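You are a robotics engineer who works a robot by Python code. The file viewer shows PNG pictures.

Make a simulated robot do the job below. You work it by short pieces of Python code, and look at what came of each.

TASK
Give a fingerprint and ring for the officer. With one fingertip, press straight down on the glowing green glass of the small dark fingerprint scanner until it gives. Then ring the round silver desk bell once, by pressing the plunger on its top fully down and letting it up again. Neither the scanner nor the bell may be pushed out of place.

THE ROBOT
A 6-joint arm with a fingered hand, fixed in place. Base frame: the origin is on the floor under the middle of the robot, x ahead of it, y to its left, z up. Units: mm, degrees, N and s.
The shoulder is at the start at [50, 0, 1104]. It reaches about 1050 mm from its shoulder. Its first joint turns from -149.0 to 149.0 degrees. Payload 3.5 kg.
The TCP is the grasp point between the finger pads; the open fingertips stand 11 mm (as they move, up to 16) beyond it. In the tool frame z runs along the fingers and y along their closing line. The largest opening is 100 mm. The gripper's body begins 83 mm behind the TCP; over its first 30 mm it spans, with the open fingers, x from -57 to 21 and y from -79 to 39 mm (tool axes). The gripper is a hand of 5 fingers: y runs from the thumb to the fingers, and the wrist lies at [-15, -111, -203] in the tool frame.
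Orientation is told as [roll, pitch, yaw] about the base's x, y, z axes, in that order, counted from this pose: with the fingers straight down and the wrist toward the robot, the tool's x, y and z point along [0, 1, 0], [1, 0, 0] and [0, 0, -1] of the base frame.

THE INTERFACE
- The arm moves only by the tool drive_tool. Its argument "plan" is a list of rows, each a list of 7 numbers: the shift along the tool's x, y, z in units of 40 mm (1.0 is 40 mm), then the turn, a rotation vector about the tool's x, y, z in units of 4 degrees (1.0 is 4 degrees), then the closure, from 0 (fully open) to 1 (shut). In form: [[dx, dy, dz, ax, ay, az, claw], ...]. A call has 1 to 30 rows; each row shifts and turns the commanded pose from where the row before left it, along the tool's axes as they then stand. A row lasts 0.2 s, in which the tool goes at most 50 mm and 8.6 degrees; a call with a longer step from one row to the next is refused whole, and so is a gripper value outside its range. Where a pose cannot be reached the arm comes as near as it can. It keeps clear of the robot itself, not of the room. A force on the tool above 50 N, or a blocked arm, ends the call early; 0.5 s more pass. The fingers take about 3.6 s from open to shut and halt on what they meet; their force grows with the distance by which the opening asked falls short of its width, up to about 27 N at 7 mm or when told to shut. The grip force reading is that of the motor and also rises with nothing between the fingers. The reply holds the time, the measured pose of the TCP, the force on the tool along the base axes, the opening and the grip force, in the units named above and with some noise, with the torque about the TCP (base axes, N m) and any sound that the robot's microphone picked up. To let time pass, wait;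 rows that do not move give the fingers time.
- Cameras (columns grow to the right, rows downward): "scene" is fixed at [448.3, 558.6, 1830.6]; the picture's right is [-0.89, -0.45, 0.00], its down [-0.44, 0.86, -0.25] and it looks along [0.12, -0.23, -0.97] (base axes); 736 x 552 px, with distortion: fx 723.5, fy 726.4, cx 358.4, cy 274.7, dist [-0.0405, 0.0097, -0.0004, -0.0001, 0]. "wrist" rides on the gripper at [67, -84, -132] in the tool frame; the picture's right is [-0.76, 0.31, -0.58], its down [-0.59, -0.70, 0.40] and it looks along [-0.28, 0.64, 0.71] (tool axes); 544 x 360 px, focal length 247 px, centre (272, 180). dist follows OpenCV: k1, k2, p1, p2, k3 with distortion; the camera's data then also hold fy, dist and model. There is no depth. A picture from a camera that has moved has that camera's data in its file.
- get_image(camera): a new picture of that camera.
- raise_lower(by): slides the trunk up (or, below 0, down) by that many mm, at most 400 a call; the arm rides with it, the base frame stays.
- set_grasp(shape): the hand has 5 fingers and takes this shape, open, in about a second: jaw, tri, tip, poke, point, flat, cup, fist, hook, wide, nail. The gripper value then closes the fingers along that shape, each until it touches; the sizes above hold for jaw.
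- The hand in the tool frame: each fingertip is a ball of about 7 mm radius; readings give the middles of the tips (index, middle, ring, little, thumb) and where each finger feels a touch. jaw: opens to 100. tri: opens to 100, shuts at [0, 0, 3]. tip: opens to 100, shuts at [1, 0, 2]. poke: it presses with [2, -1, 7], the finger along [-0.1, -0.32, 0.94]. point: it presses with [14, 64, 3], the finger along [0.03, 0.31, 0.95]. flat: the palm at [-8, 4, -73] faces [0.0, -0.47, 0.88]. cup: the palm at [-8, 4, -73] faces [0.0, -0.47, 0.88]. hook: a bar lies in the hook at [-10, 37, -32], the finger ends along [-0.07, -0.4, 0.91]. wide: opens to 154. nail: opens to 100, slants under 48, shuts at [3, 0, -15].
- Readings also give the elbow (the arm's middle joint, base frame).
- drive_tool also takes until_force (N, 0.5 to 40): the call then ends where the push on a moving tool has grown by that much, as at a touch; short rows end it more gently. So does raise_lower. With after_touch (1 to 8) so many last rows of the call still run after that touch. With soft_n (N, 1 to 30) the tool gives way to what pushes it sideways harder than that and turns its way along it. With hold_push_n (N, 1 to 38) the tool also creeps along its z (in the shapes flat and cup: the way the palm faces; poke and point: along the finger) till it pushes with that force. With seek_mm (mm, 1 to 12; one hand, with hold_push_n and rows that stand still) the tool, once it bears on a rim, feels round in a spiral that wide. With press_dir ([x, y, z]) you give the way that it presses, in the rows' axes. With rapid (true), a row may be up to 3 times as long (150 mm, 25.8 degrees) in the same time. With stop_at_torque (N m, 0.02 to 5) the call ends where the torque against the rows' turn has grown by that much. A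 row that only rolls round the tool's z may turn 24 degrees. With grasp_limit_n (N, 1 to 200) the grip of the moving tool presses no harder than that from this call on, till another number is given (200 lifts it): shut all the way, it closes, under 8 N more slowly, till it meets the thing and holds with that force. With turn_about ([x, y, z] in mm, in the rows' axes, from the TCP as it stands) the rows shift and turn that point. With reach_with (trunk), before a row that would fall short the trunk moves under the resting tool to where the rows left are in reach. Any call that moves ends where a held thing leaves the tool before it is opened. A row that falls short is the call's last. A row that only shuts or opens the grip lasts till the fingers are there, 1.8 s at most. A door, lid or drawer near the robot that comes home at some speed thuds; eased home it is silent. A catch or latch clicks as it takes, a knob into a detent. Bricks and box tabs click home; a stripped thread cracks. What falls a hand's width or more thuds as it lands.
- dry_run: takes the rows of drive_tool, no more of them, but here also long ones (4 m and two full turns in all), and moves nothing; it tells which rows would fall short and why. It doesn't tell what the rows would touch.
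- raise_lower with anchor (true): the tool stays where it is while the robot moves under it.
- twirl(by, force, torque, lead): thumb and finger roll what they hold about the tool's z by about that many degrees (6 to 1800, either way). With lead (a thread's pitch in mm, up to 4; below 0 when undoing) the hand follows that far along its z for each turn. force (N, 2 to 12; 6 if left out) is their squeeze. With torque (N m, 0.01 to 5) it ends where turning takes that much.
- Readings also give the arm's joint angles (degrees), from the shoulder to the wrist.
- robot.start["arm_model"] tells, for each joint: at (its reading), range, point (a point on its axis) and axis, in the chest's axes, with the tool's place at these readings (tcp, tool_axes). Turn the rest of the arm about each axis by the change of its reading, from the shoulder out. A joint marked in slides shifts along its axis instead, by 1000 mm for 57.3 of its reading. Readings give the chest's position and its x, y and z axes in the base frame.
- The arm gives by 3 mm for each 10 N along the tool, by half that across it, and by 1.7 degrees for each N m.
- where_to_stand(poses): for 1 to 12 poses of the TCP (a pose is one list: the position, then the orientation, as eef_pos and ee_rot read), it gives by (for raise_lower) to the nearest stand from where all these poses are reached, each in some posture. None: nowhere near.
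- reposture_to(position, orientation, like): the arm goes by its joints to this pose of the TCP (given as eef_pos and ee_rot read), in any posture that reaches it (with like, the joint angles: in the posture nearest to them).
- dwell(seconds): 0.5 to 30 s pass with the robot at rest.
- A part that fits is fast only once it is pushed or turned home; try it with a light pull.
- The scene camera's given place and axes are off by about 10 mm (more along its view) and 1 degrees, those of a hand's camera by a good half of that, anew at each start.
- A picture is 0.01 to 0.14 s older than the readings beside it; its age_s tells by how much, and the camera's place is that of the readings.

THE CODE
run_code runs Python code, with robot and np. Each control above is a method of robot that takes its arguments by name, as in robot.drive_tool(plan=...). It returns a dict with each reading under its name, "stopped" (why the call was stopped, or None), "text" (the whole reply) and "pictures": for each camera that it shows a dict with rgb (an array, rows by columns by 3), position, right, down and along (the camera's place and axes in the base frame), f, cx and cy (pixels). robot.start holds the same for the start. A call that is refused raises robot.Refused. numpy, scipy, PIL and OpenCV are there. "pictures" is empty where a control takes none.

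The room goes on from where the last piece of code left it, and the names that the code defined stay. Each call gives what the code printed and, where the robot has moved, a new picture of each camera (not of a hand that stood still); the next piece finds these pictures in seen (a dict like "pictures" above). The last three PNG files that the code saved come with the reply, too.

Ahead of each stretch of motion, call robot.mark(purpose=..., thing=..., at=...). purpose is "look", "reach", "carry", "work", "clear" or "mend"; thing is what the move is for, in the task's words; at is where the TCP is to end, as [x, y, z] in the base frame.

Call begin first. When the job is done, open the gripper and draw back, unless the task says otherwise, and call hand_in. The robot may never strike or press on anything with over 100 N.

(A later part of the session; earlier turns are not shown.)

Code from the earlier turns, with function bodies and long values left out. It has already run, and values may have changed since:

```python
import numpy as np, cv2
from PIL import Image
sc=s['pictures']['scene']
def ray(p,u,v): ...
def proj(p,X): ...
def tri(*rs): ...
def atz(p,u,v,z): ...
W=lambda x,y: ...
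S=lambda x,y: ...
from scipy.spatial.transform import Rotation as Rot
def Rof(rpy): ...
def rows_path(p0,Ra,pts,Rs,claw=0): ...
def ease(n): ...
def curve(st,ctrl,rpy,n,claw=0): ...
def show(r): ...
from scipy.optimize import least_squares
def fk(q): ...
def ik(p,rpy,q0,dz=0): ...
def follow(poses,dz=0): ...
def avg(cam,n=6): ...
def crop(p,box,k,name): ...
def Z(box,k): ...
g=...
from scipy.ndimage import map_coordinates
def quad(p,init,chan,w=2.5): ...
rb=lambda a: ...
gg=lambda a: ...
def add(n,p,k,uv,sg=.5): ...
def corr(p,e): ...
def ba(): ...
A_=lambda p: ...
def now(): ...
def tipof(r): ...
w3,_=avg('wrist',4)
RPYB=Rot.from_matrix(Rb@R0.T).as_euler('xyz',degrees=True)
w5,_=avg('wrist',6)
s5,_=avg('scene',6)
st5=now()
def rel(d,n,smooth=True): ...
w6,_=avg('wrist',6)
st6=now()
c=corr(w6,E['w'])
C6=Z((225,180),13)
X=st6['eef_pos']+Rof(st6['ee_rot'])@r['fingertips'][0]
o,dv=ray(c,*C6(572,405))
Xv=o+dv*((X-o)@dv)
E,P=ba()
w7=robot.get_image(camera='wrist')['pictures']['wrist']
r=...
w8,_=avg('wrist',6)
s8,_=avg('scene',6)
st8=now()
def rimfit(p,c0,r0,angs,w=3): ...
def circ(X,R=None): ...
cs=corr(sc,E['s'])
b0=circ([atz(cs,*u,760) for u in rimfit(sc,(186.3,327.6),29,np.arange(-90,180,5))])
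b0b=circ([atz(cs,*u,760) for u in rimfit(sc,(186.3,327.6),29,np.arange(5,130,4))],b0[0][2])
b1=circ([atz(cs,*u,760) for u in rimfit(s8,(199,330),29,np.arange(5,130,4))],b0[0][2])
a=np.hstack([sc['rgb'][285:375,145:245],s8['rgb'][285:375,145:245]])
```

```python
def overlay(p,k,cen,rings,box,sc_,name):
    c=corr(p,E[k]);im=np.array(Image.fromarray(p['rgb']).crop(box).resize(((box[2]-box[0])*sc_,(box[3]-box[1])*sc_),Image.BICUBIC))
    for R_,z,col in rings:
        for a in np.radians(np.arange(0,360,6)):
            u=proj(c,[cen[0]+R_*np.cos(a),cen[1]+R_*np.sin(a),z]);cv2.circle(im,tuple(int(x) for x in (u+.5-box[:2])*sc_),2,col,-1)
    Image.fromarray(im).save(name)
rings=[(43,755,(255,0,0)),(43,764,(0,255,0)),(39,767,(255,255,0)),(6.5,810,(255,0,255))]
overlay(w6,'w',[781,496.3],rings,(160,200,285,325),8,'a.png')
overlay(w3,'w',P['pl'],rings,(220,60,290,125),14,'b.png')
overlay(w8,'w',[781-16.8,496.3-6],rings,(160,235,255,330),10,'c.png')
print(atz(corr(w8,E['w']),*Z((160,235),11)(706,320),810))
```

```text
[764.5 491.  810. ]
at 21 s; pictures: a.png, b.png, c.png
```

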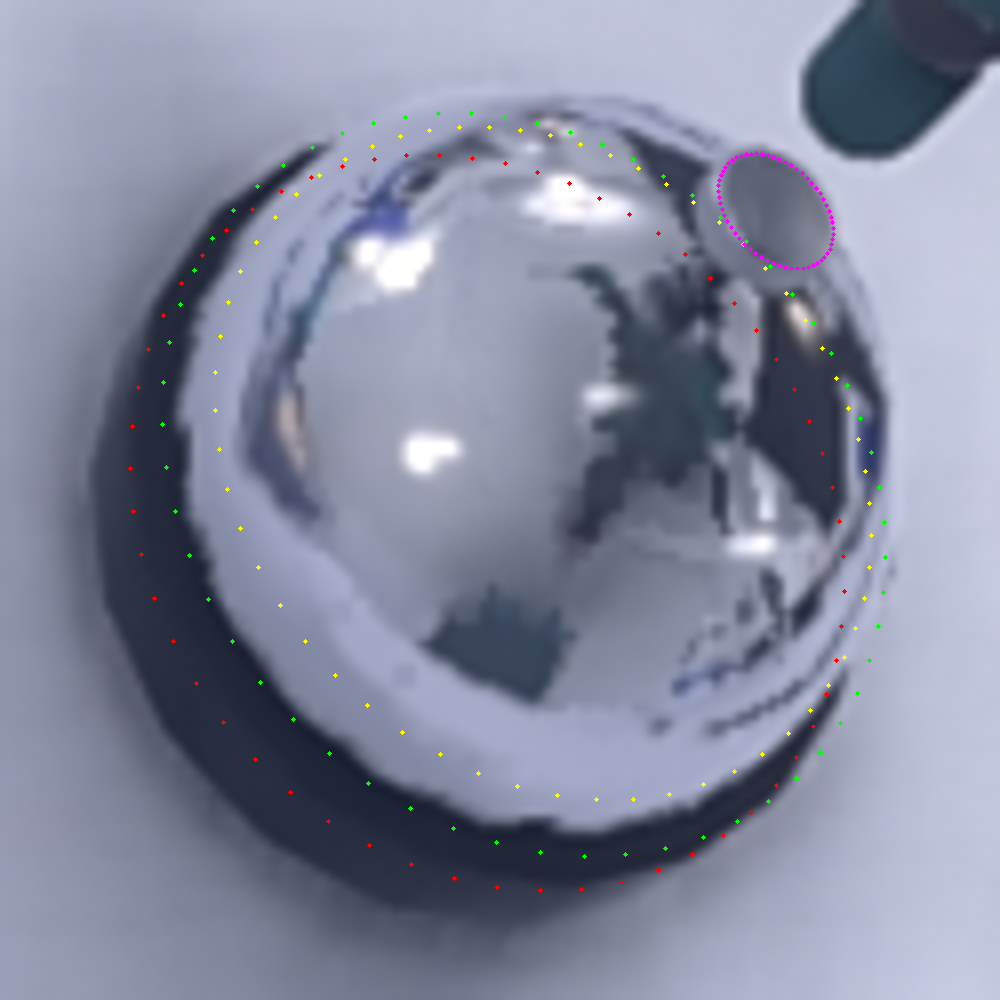

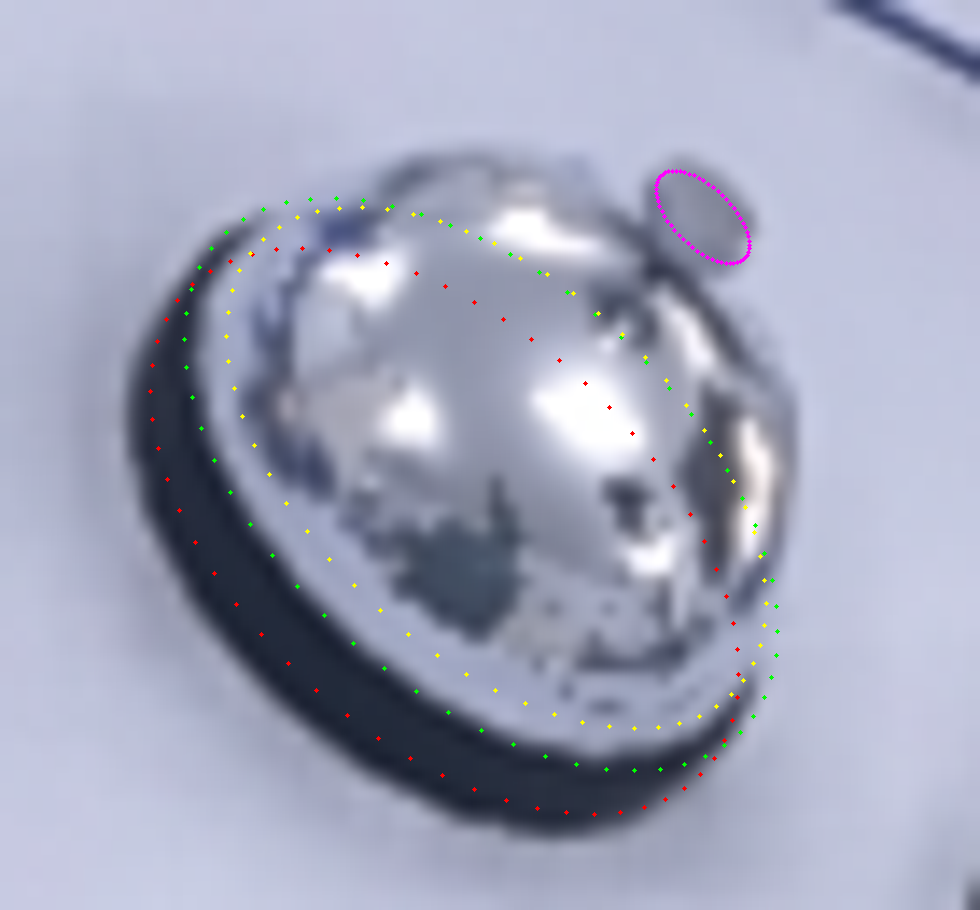

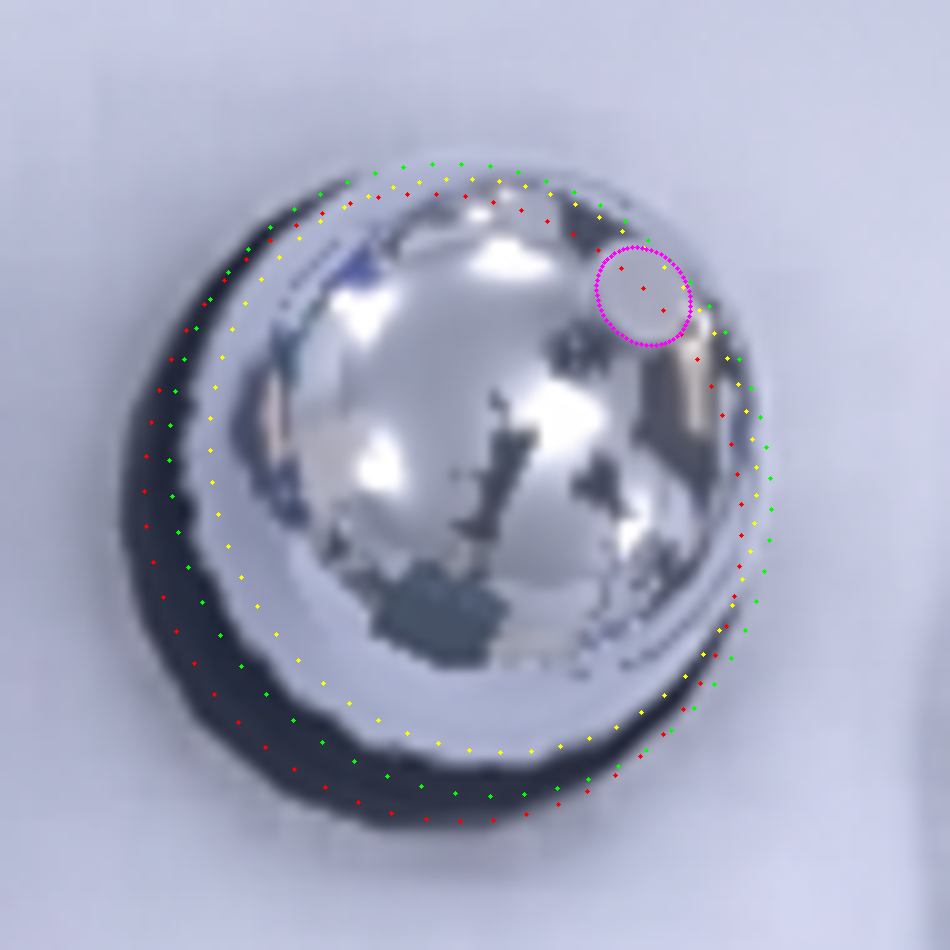

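```python
R5=Rof(st5['ee_rot']);B=Z((120,270),10)
for n,a,b in[('thumb joint',B(235,510),(286,143)),('thumb end',B(200,675),(257,134)),('thumb base joint',B(410,450),(320,145))]:
    X,e=tri(ray(corr(s5,E['s']),*a),ray(corr(w5,E['w']),*b));print(n,(R5.T@(X-st5['eef_pos'])).round(1),e)
bc=np.array([764.3,490.6,0]);u=np.array([16.8,6,0]);u/=np.linalg.norm(u)
RPYM=[4,-2,27];Rm=Rof(RPYM);tip=np.array([1.7,8.5,1.8])
pre=bc-u*61+[0,0,764]-Rm@tip;print(pre)
con=pre+u*11.5
for n,t in[('thumb',r['fingertips'][4]),('tj',[24,40,-48]),('mid',r['fingertips'][1])]:
    X=con+Rm@t;print(n,X.round(),np.linalg.norm((X-bc)[:2]).round(),np.linalg.norm(X-bc-[0,0,762]).round())
nrm=np.array([.893,.45,0])
for n,t in[('wrist',[-15,-111,-203]),('cam',[67,-84,-132]),('heel',[-15,-79,-113]),('heel2',[-15,-55,-83])]:
    X=pre+Rm@t;print(n,X.round(),'beyond scanner edge',((X-[571,438,0])@nrm).round())
up=pre+[0,0,22]
planM=curve({'eef_pos':st8['eef_pos'],'ee_rot':RPYB},[[up[0]+5,up[1]+5,880],up],RPYM,8)
print(robot.dry_run(plan=planM+[[*(Rm.T@[0,0,-22]/40),0,0,0,0],[*(Rm.T@u*35/40),0,0,0,0]])['text'])
```

```text
thumb joint [ 24.2  39.5 -35.5] [0.5, 0.5]
thumb end [ 43.5  40.1 -24.7] [0.3, 0.3]
thumb base joint [ 19.   18.  -66.7] [1.1, 1.1]
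[700.0595608  464.57744278 765.37936196]
thumb [727. 518. 799.] 46.0 59.0
tj [736. 504. 816.] 32.0 63.0
mid [706. 453. 796.] 69.0 77.0
wrist [608. 385. 963.] beyond scanner edge 9.0
cam [595. 476. 899.] beyond scanner edge 38.0
heel [637. 407. 874.] beyond scanner edge 44.0
heel2 [658. 420. 845.] beyond scanner edge 69.0
every row is in reach
fingertips at the last pose, as now bent (base frame): [[739.0, 482.0, 764.0], [728.0, 462.0, 795.0], [730.0, 445.0, 803.0], [735.0, 436.0, 809.0], [750.0, 526.0, 797.0]]
at 21 s; pictures: scene, wrist
```

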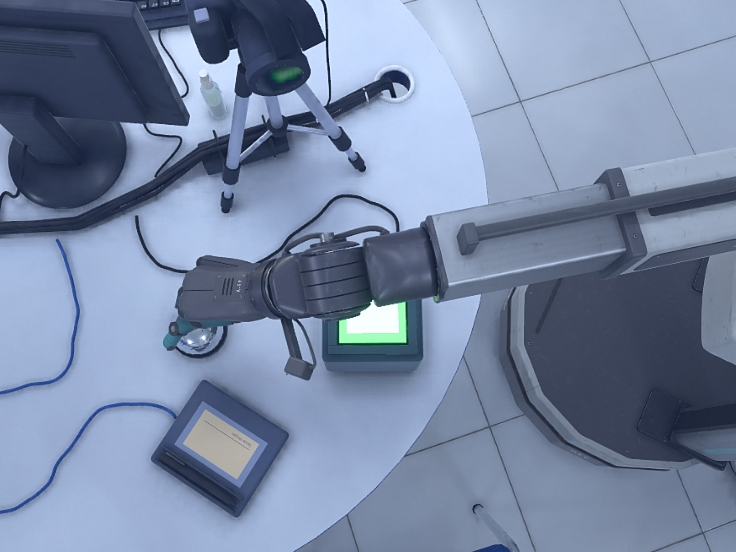

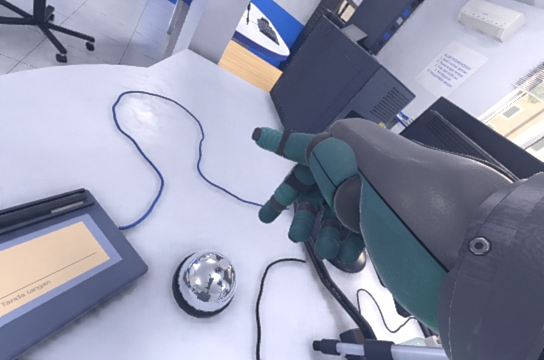

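```python
def rel(d,n,smooth=True,R=None):
    t=np.diff(np.r_[0,ease(n)]) if smooth else np.ones(n)/n
    return [[*map(float,Rm.T@np.array(d,float)*k/40),0,0,0,0] for k in t]
robot.mark(purpose='mend',thing='desk bell',at=[float(x) for x in pre.round()])
r=robot.drive_tool(plan=planM);show(r);print(tipof(r))
if not r['stopped']:
    r=robot.drive_tool(plan=rel([0,0,-22],5,False),until_force=3);show(r);print(tipof(r))
w9,_=avg('wrist',4);s9,_=avg('scene',4);st9=now();print(st9)
Image.fromarray(w9['rgb']).resize((1632,1080),Image.LANCZOS).save('c.png')
crop(s9,(145,270,285,380),8,'a.png')
```

```text
time: 22.9
eef_pos: [700.4, 464.3, 785.6]
ee_rot: [3.8, -2.0, 27.3]
ft_force: [-0.5, -0.3, -0.5]
torque: [0.03, -0.01, 0.02]
grip_width: 0.1
finger_force: 0.0
shape: poke
fingertips: [[1.7, 7.4, 1.5], [-9.2, -10.4, -32.0], [-24.3, -16.8, -41.0], [-33.3, -15.9, -48.0], [37.6, 38.8, -28.7]]
joint angles: [-34.4, 80.0, 0.0, 12.0, -2.3, -40.9, 9.7]
elbow: [530.0, 327.8, 1004.7]
joints allow a turn about the tool's z of: [90.0, -90.0]
trunk travel left (down, up): [-599.0, 111.0]
chest position: [-0.9, 2.0, 1103.4]
chest axes: [[1.0, 0.0, 0.0006], [0.0, 1.0, -0.0016], [-0.0006, 0.0016, 1.0]]
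[706.2 469.3 784.5]
time: 24.4
eef_pos: [702.3, 465.2, 765.3]
ee_rot: [3.8, -2.0, 27.3]
ft_force: [0.6, -0.5, 1.0]
torque: [0.02, -0.05, 0.01]
grip_width: 0.1
finger_force: 0.0
shape: poke
fingertips: [[1.2, 8.3, 1.7], [-9.2, -10.4, -32.0], [-24.3, -16.8, -41.0], [-33.3, -15.9, -48.0], [37.6, 38.8, -28.7]]
touch: [-, [-10.2, 37.8, -24.5], -, -, -]
joint angles: [-34.4, 78.2, 0.0, 12.2, -2.4, -39.1, 9.9]
elbow: [529.3, 327.5, 982.9]
joints allow a turn about the tool's z of: [90.0, -90.0]
trunk travel left (down, up): [-599.0, 111.0]
chest position: [-0.9, 2.0, 1103.5]
chest axes: [[1.0, 0.0, 0.0007], [0.0, 1.0, -0.0015], [-0.0007, 0.0015, 1.0]]
[709.1 470.2 764. ]
{'eef_pos': array([700.1, 465. , 765.7]), 'ee_rot': array([ 3.91, -2.15, 27.12])}
at 24 s; pictures: scene, wrist, c.png, a.png
```

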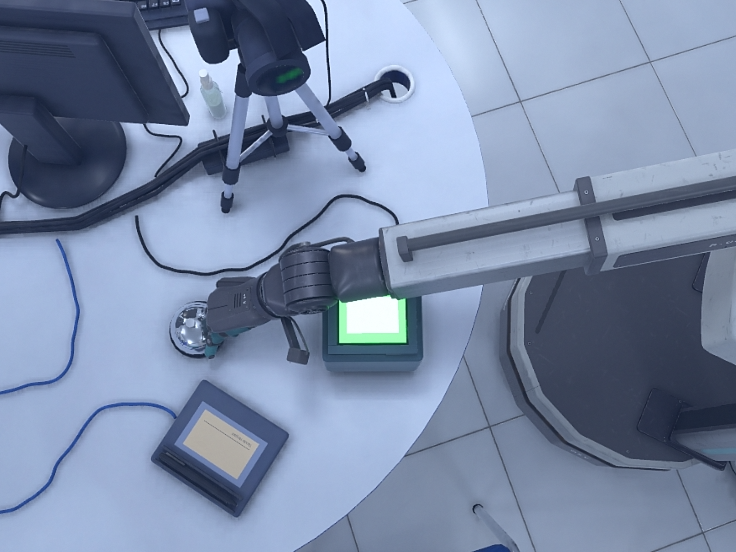

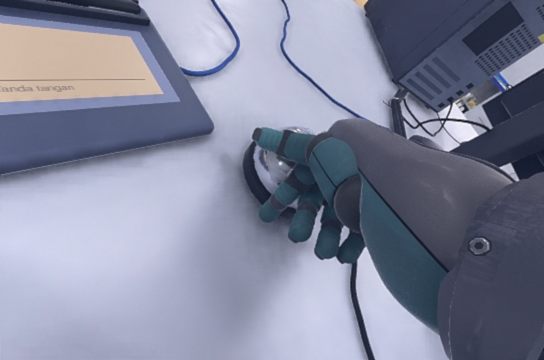

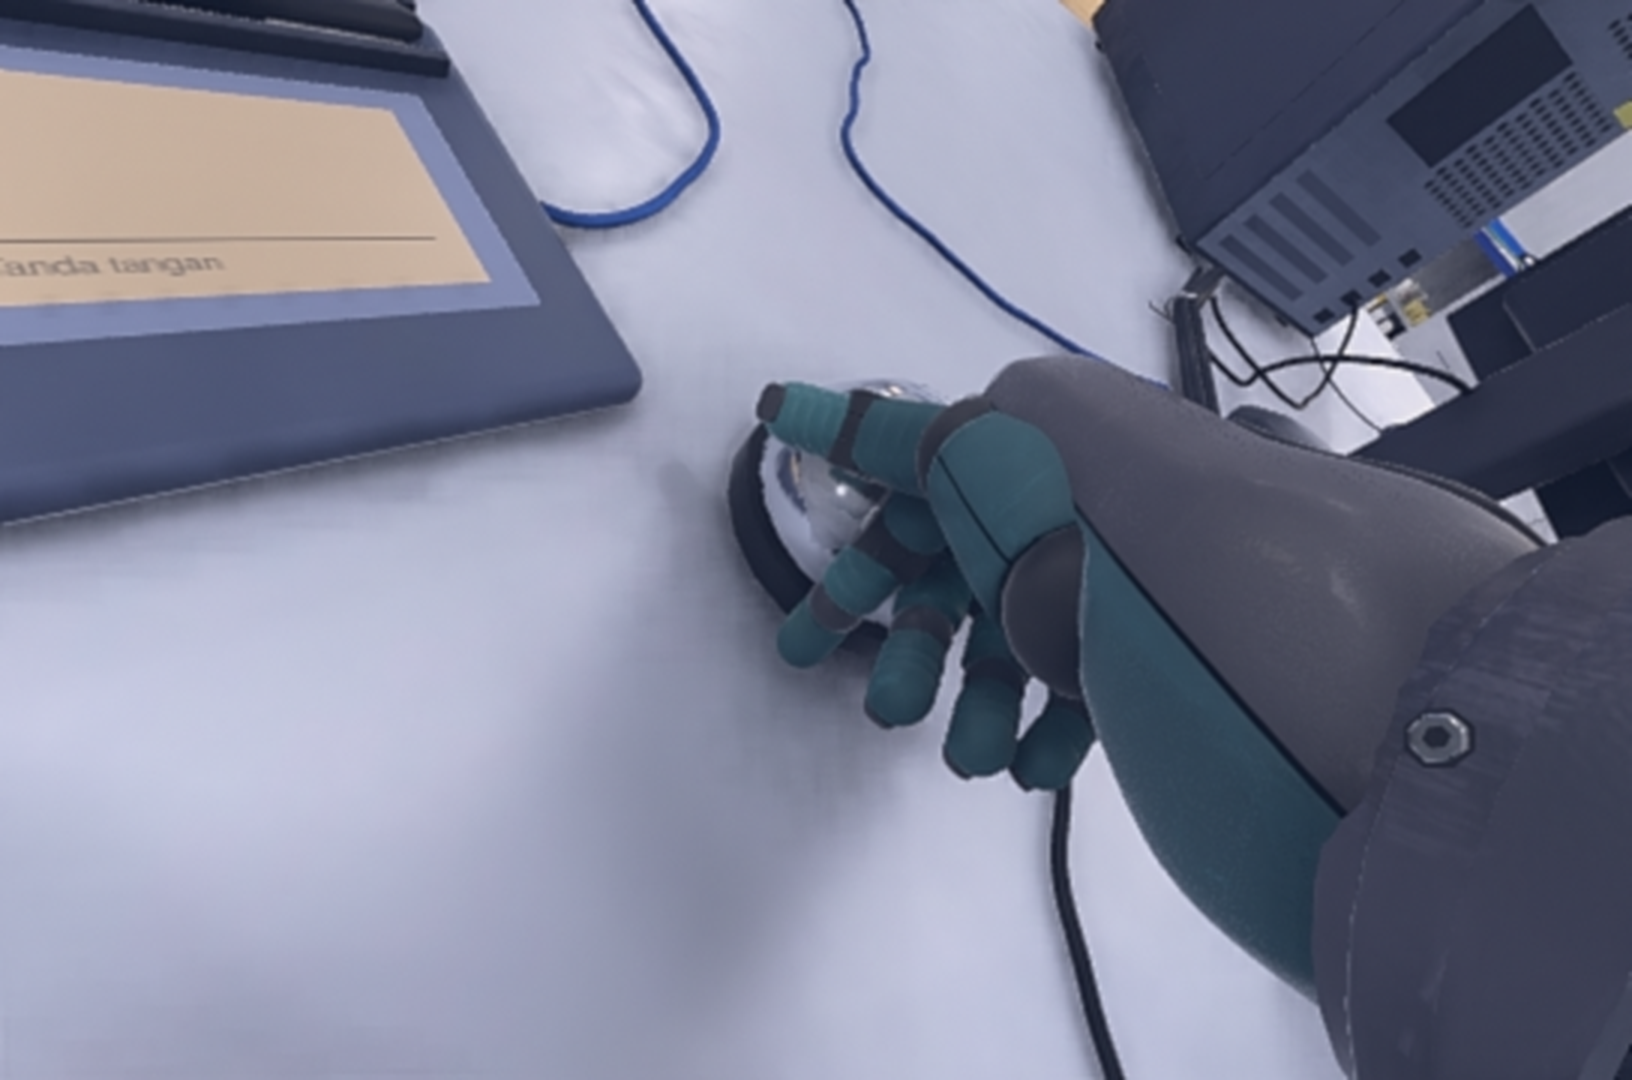

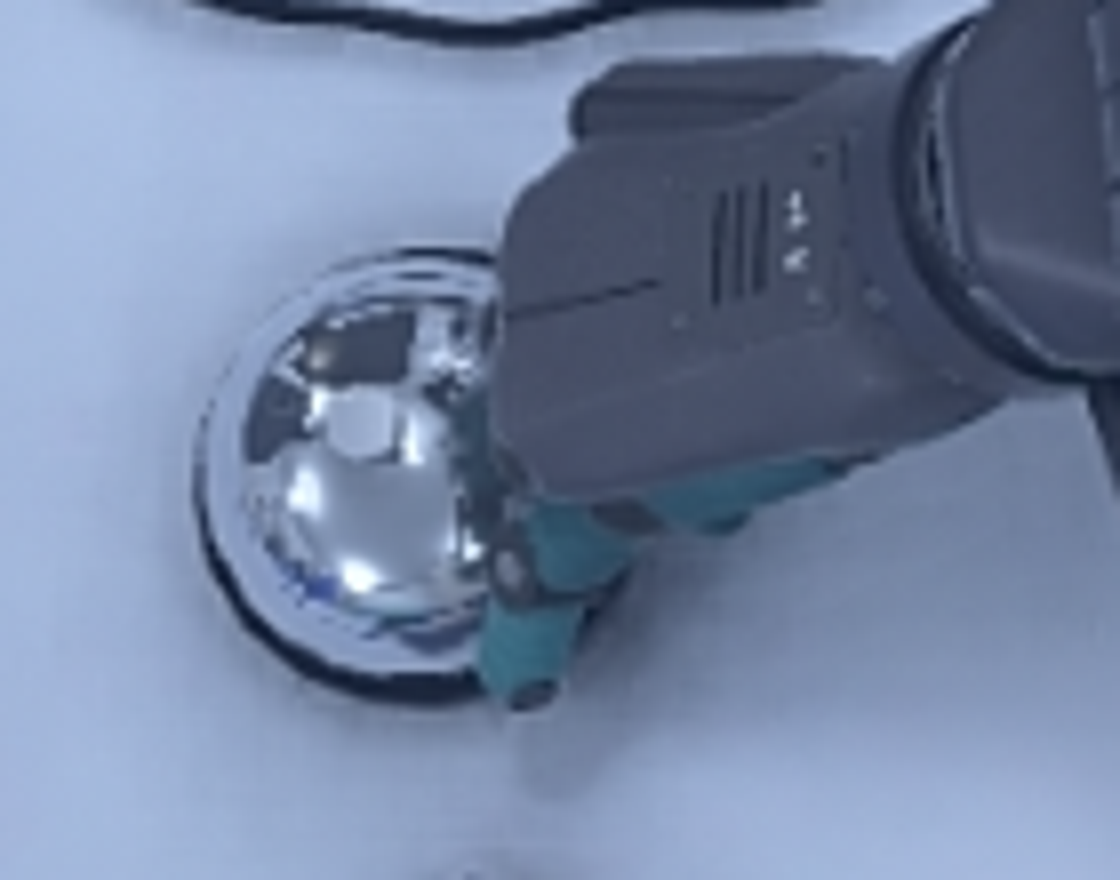

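```python
angs=np.arange(95,185,4)
ref=circ([atz(cs,*q,755) for q in rimfit(sc,(186.3,327.6),29,angs)],44)[0]
def bellpos(p):
    t=cv2.resize(sc['rgb'][302:358,155:183],None,fx=8,fy=8,interpolation=cv2.INTER_CUBIC)
    im=cv2.resize(p['rgb'][290:370,140:205],None,fx=8,fy=8,interpolation=cv2.INTER_CUBIC)
    m=cv2.matchTemplate(im,t,cv2.TM_CCOEFF_NORMED);_,v,_,l=cv2.minMaxLoc(m)
    du=np.array(l)/8+[140-155,290-302]
    return atz(cs,*(np.array([180,326])+du),775)-atz(cs,180,326,775),v
off,v=bellpos(s9);print(off,v)
robot.mark(purpose='mend',thing='desk bell',at=[float(x) for x in (pre-off).round()])
r=robot.drive_tool(plan=rel(-off*0.8,7,False),until_force=6);show(r)
s10,_=avg('scene',4);print(bellpos(s10),now())
crop(s10,(145,270,285,380),8,'a.png')
```

```text
[-17.   -5.9   0. ] 0.9563083648681641
time: 26.3
eef_pos: [714.5, 469.1, 764.9]
ee_rot: [3.8, -2.0, 27.2]
ft_force: [-0.6, -0.7, 1.2]
torque: [0.05, -0.02, 0.02]
grip_width: 0.1
finger_force: 0.1
shape: poke
fingertips: [[2.1, 6.8, 0.9], [-9.9, -11.9, -33.0], [-24.3, -16.8, -41.0], [-33.3, -15.9, -48.0], [37.6, 38.8, -28.7]]
touch: [-, [-8.3, 38.0, -24.7], -, -, -]
joint angles: [-34.2, 78.4, 0.0, 13.0, -2.2, -39.2, 9.5]
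elbow: [541.1, 334.7, 983.2]
joints allow a turn about the tool's z of: [80.0, -80.0]
trunk travel left (down, up): [-599.0, 111.0]
chest position: [-0.9, 2.0, 1103.4]
chest axes: [[1.0, 0.0, 0.0007], [0.0, 1.0, -0.0015], [-0.0007, 0.0015, 1.0]]
(array([-5.5,  1.7,  0. ]), 0.9616062045097351) {'eef_pos': array([713.9, 468.2, 765. ]), 'ee_rot': array([ 3.79, -2.2 , 27.05])}
at 26 s; pictures: scene, wrist, a.png
```

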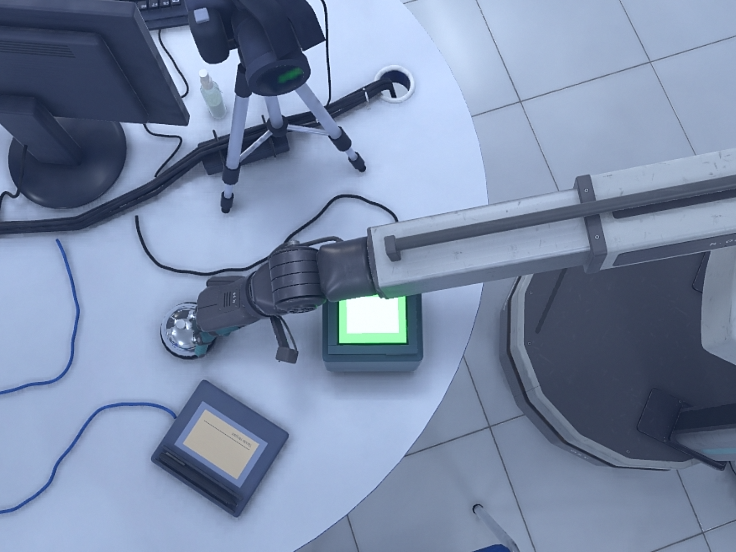

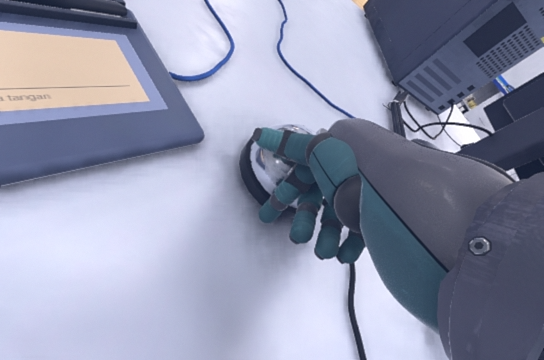

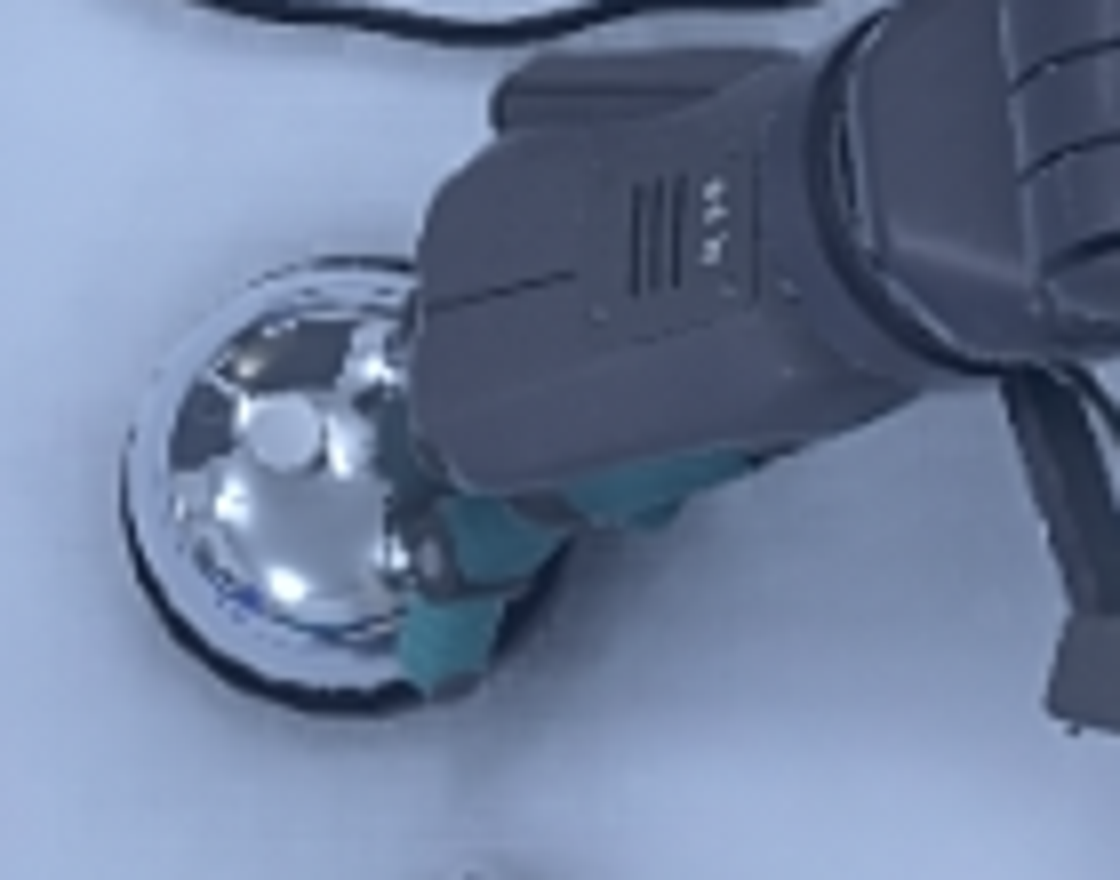

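```python
r=robot.drive_tool(plan=rel([4.8,0,0],3,False),until_force=6);show(r)
s11,_=avg('scene',4);st11=now();print(bellpos(s11),st11)
p=st11['eef_pos']
planC=curve({'eef_pos':p,'ee_rot':RPYM},[p+[-12,-6,110],p+[0,30,260],[520,590,1040]],[0,0,35],13)
print(robot.dry_run(plan=planC)['text'])
X=np.array(p,float);R=Rm.copy()
for row in planC:
    X=X+R@np.array(row[:3])*40;R=R@Rot.from_rotvec(np.array(row[3:6])*4,degrees=True).as_matrix();print(X.round())
```

```text
time: 27.4
eef_pos: [719.4, 468.1, 763.0]
ee_rot: [3.8, -2.0, 27.2]
ft_force: [-0.6, 0.0, -0.4]
torque: [0.02, 0.0, 0.03]
grip_width: 0.1
finger_force: 0.1
shape: poke
fingertips: [[1.1, 7.6, 1.9], [-9.0, -12.2, -32.4], [-24.3, -16.8, -41.0], [-33.3, -15.9, -48.0], [37.6, 38.8, -28.7]]
touch: [-, [-10.3, 37.5, -24.7], -, -, -]
joint angles: [-33.9, 78.5, 0.0, 13.2, -1.9, -39.4, 9.1]
elbow: [548.2, 333.8, 980.2]
joints allow a turn about the tool's z of: [80.0, -80.0]
trunk travel left (down, up): [-599.0, 111.0]
chest position: [-0.9, 2.0, 1103.4]
chest axes: [[1.0, 0.0, 0.0006], [0.0, 1.0, -0.0015], [-0.0006, 0.0015, 1.0]]
(array([-2. ,  2.6,  0. ]), 0.9614851474761963) {'eef_pos': array([717.9, 468.3, 765.8]), 'ee_rot': array([ 3.8 , -2.07, 27.03])}
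every row is in reach
fingertips at the last pose, as now bent (base frame): [[527.0, 596.0, 1036.0], [516.0, 577.0, 1070.0], [521.0, 562.0, 1079.0], [527.0, 554.0, 1086.0], [531.0, 644.0, 1067.0]]
[716. 468. 782.]
[715. 468. 803.]
[712. 469. 829.]
[709. 473. 859.]
[704. 479. 891.]
[695. 487. 923.]
[681. 499. 954.]
[662. 512. 981.]
[ 638.  528. 1003.]
[ 609.  545. 1020.]
[ 577.  562. 1031.]
[ 546.  577. 1037.]
[ 520.  590. 1040.]
at 27 s; pictures: scene, wrist
```

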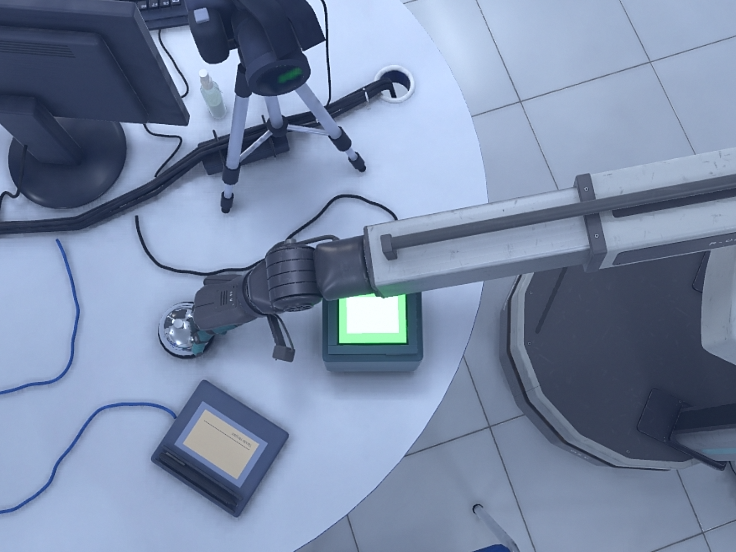

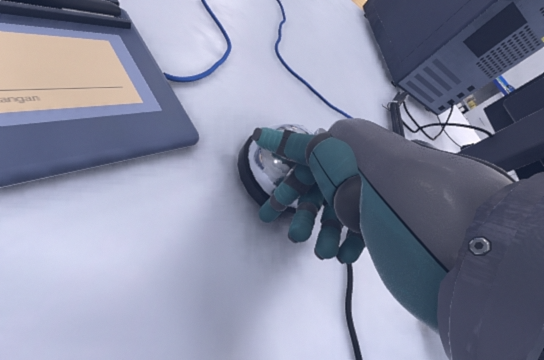

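```python
robot.mark(purpose='clear',thing='desk bell',at=[520,590,1040])
r=robot.drive_tool(plan=planC);show(r)
s12,_=avg('scene',4);print('bell',bellpos(s12))
print('glass px shift',(quad(s12,[g['g%d'%i][0] for i in(1,2,3,4)],gg,2)-quad(sc,[g['g%d'%i][0] for i in(1,2,3,4)],gg,2)).round(2))
Image.fromarray(np.vstack([sc['rgb'][250:390,135:445],s12['rgb'][250:390,135:445]])).resize((1240,1120),Image.BICUBIC).save('a.png')
```

```text
time: 30.5
eef_pos: [519.9, 591.6, 1038.1]
ee_rot: [-0.4, 0.0, 35.1]
ft_force: [-0.4, 0.5, 0.6]
torque: [0.01, 0.0, 0.0]
grip_width: 0.1
finger_force: 0.1
shape: poke
fingertips: [[2.7, 7.7, 1.2], [-8.0, -10.8, -32.2], [-24.3, -16.8, -41.0], [-33.3, -15.9, -48.0], [36.5, 38.9, -29.1]]
joint angles: [-52.9, 102.1, 0.0, 10.2, -11.7, -66.9, 19.0]
elbow: [379.0, 433.6, 1221.0]
joints allow a turn about the tool's z of: [90.0, -70.0]
trunk travel left (down, up): [-599.0, 111.0]
chest position: [-1.1, 2.4, 1103.0]
chest axes: [[1.0, -0.0001, 0.001], [0.0001, 1.0, -0.0019], [-0.001, 0.0019, 1.0]]
bell (array([-1.8,  2.7,  0. ]), 0.961600661277771)
glass px shift [[ 0.   -0.  ]
 [-0.   -0.01]
 [-0.    0.02]
 [-0.    0.  ]]
at 31 s; pictures: scene, wrist, a.png
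```

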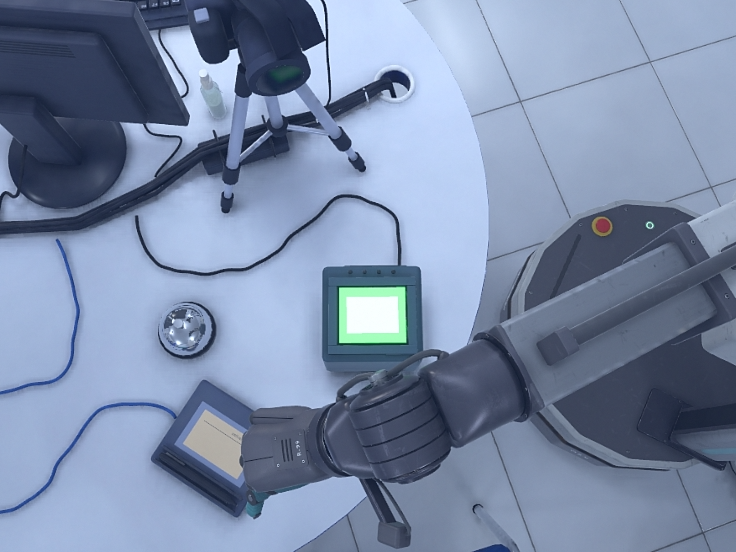

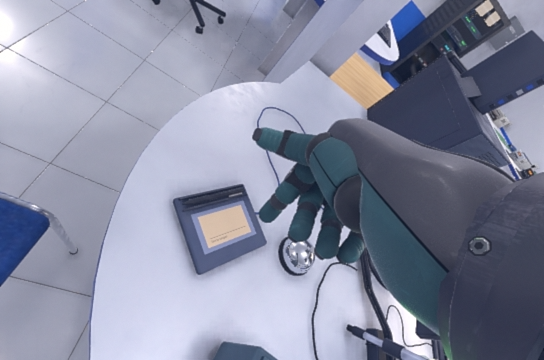

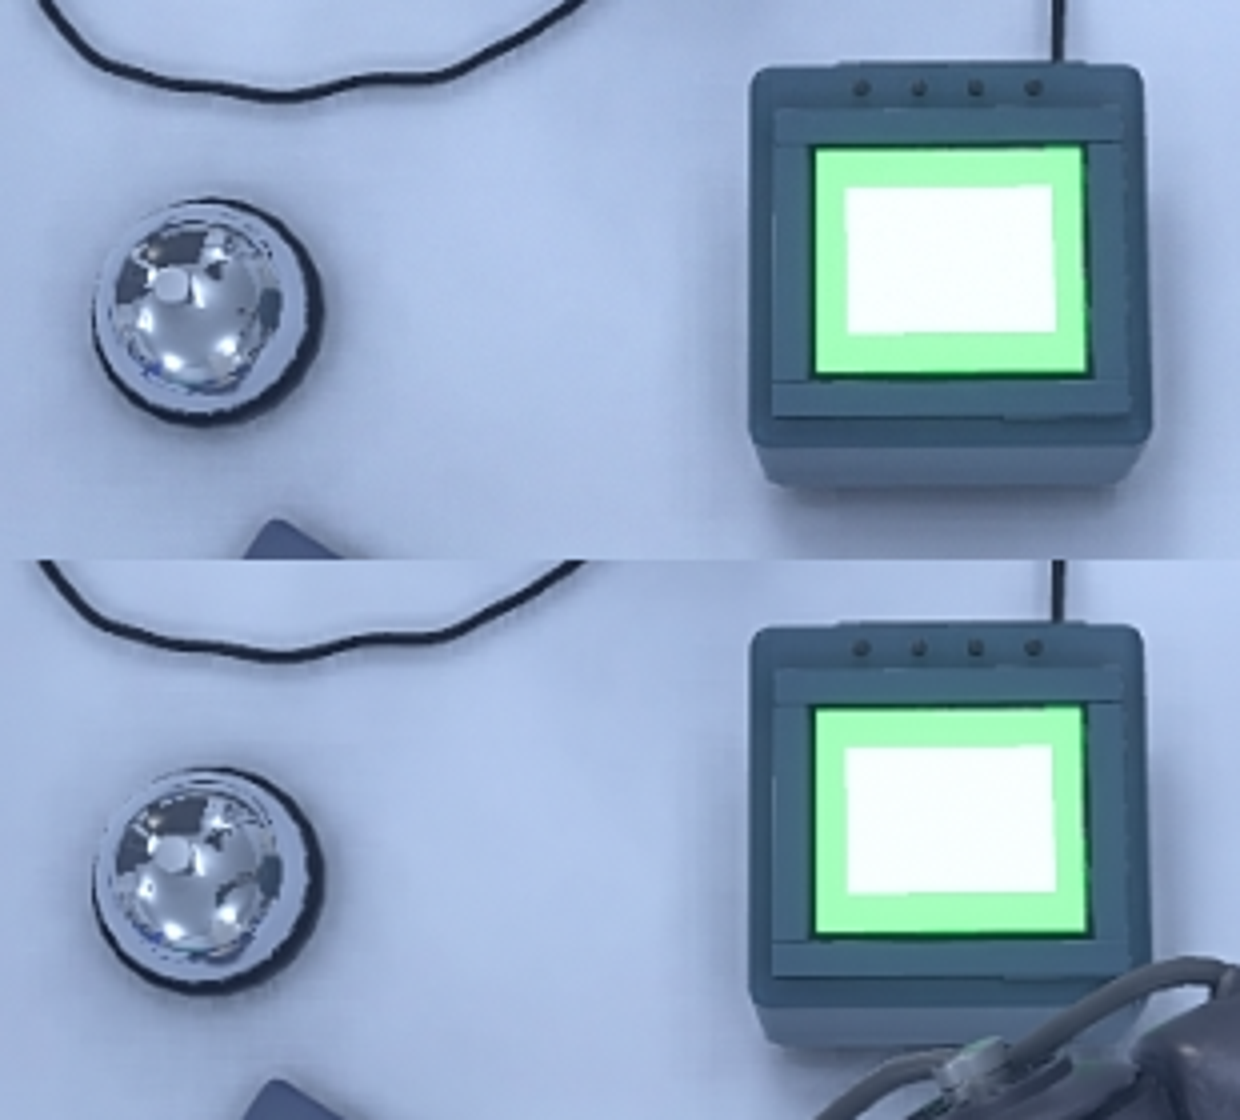

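```python
r=robot.set_grasp(shape='jaw');show(r)
```

```text
time: 31.4
eef_pos: [520.4, 591.4, 1037.8]
ee_rot: [-0.2, 0.0, 35.1]
ft_force: [0.0, 0.7, 0.0]
torque: [0.01, 0.03, 0.0]
grip_width: 30.7
finger_force: 0.1
shape: jaw
fingertips: [[-0.7, 51.0, 0.1], [-12.0, 54.0, 3.1], [-27.1, 47.5, 1.4], [-44.1, 44.0, -17.1], [40.6, 42.7, -34.6]]
joint angles: [-52.8, 102.1, 0.0, 10.2, -11.6, -66.9, 18.9]
elbow: [381.0, 434.8, 1219.4]
trunk travel left (down, up): [-599.0, 111.0]
chest position: [-1.1, 2.4, 1103.0]
chest axes: [[1.0, 0.0, 0.001], [0.0, 1.0, -0.0019], [-0.001, 0.0019, 1.0]]
at 32 s; pictures: scene, wrist
```

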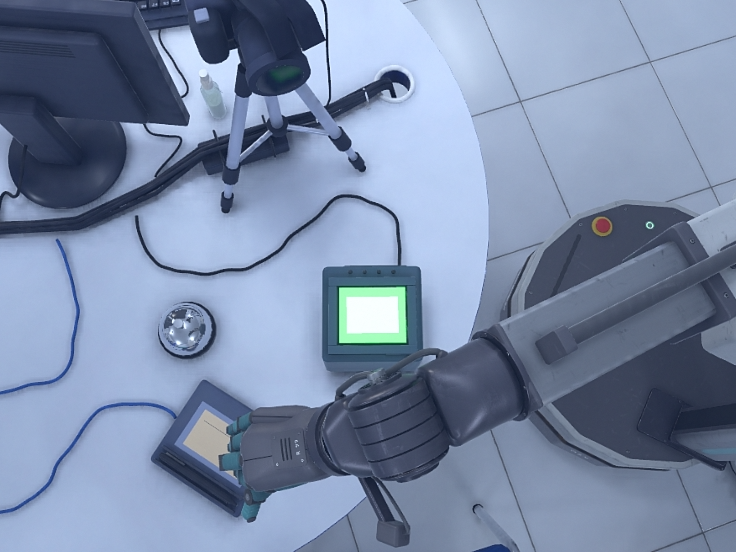

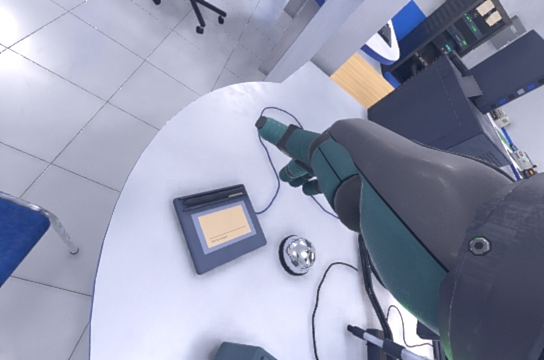

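Request:
hand_in()

```text
Handed in.
```

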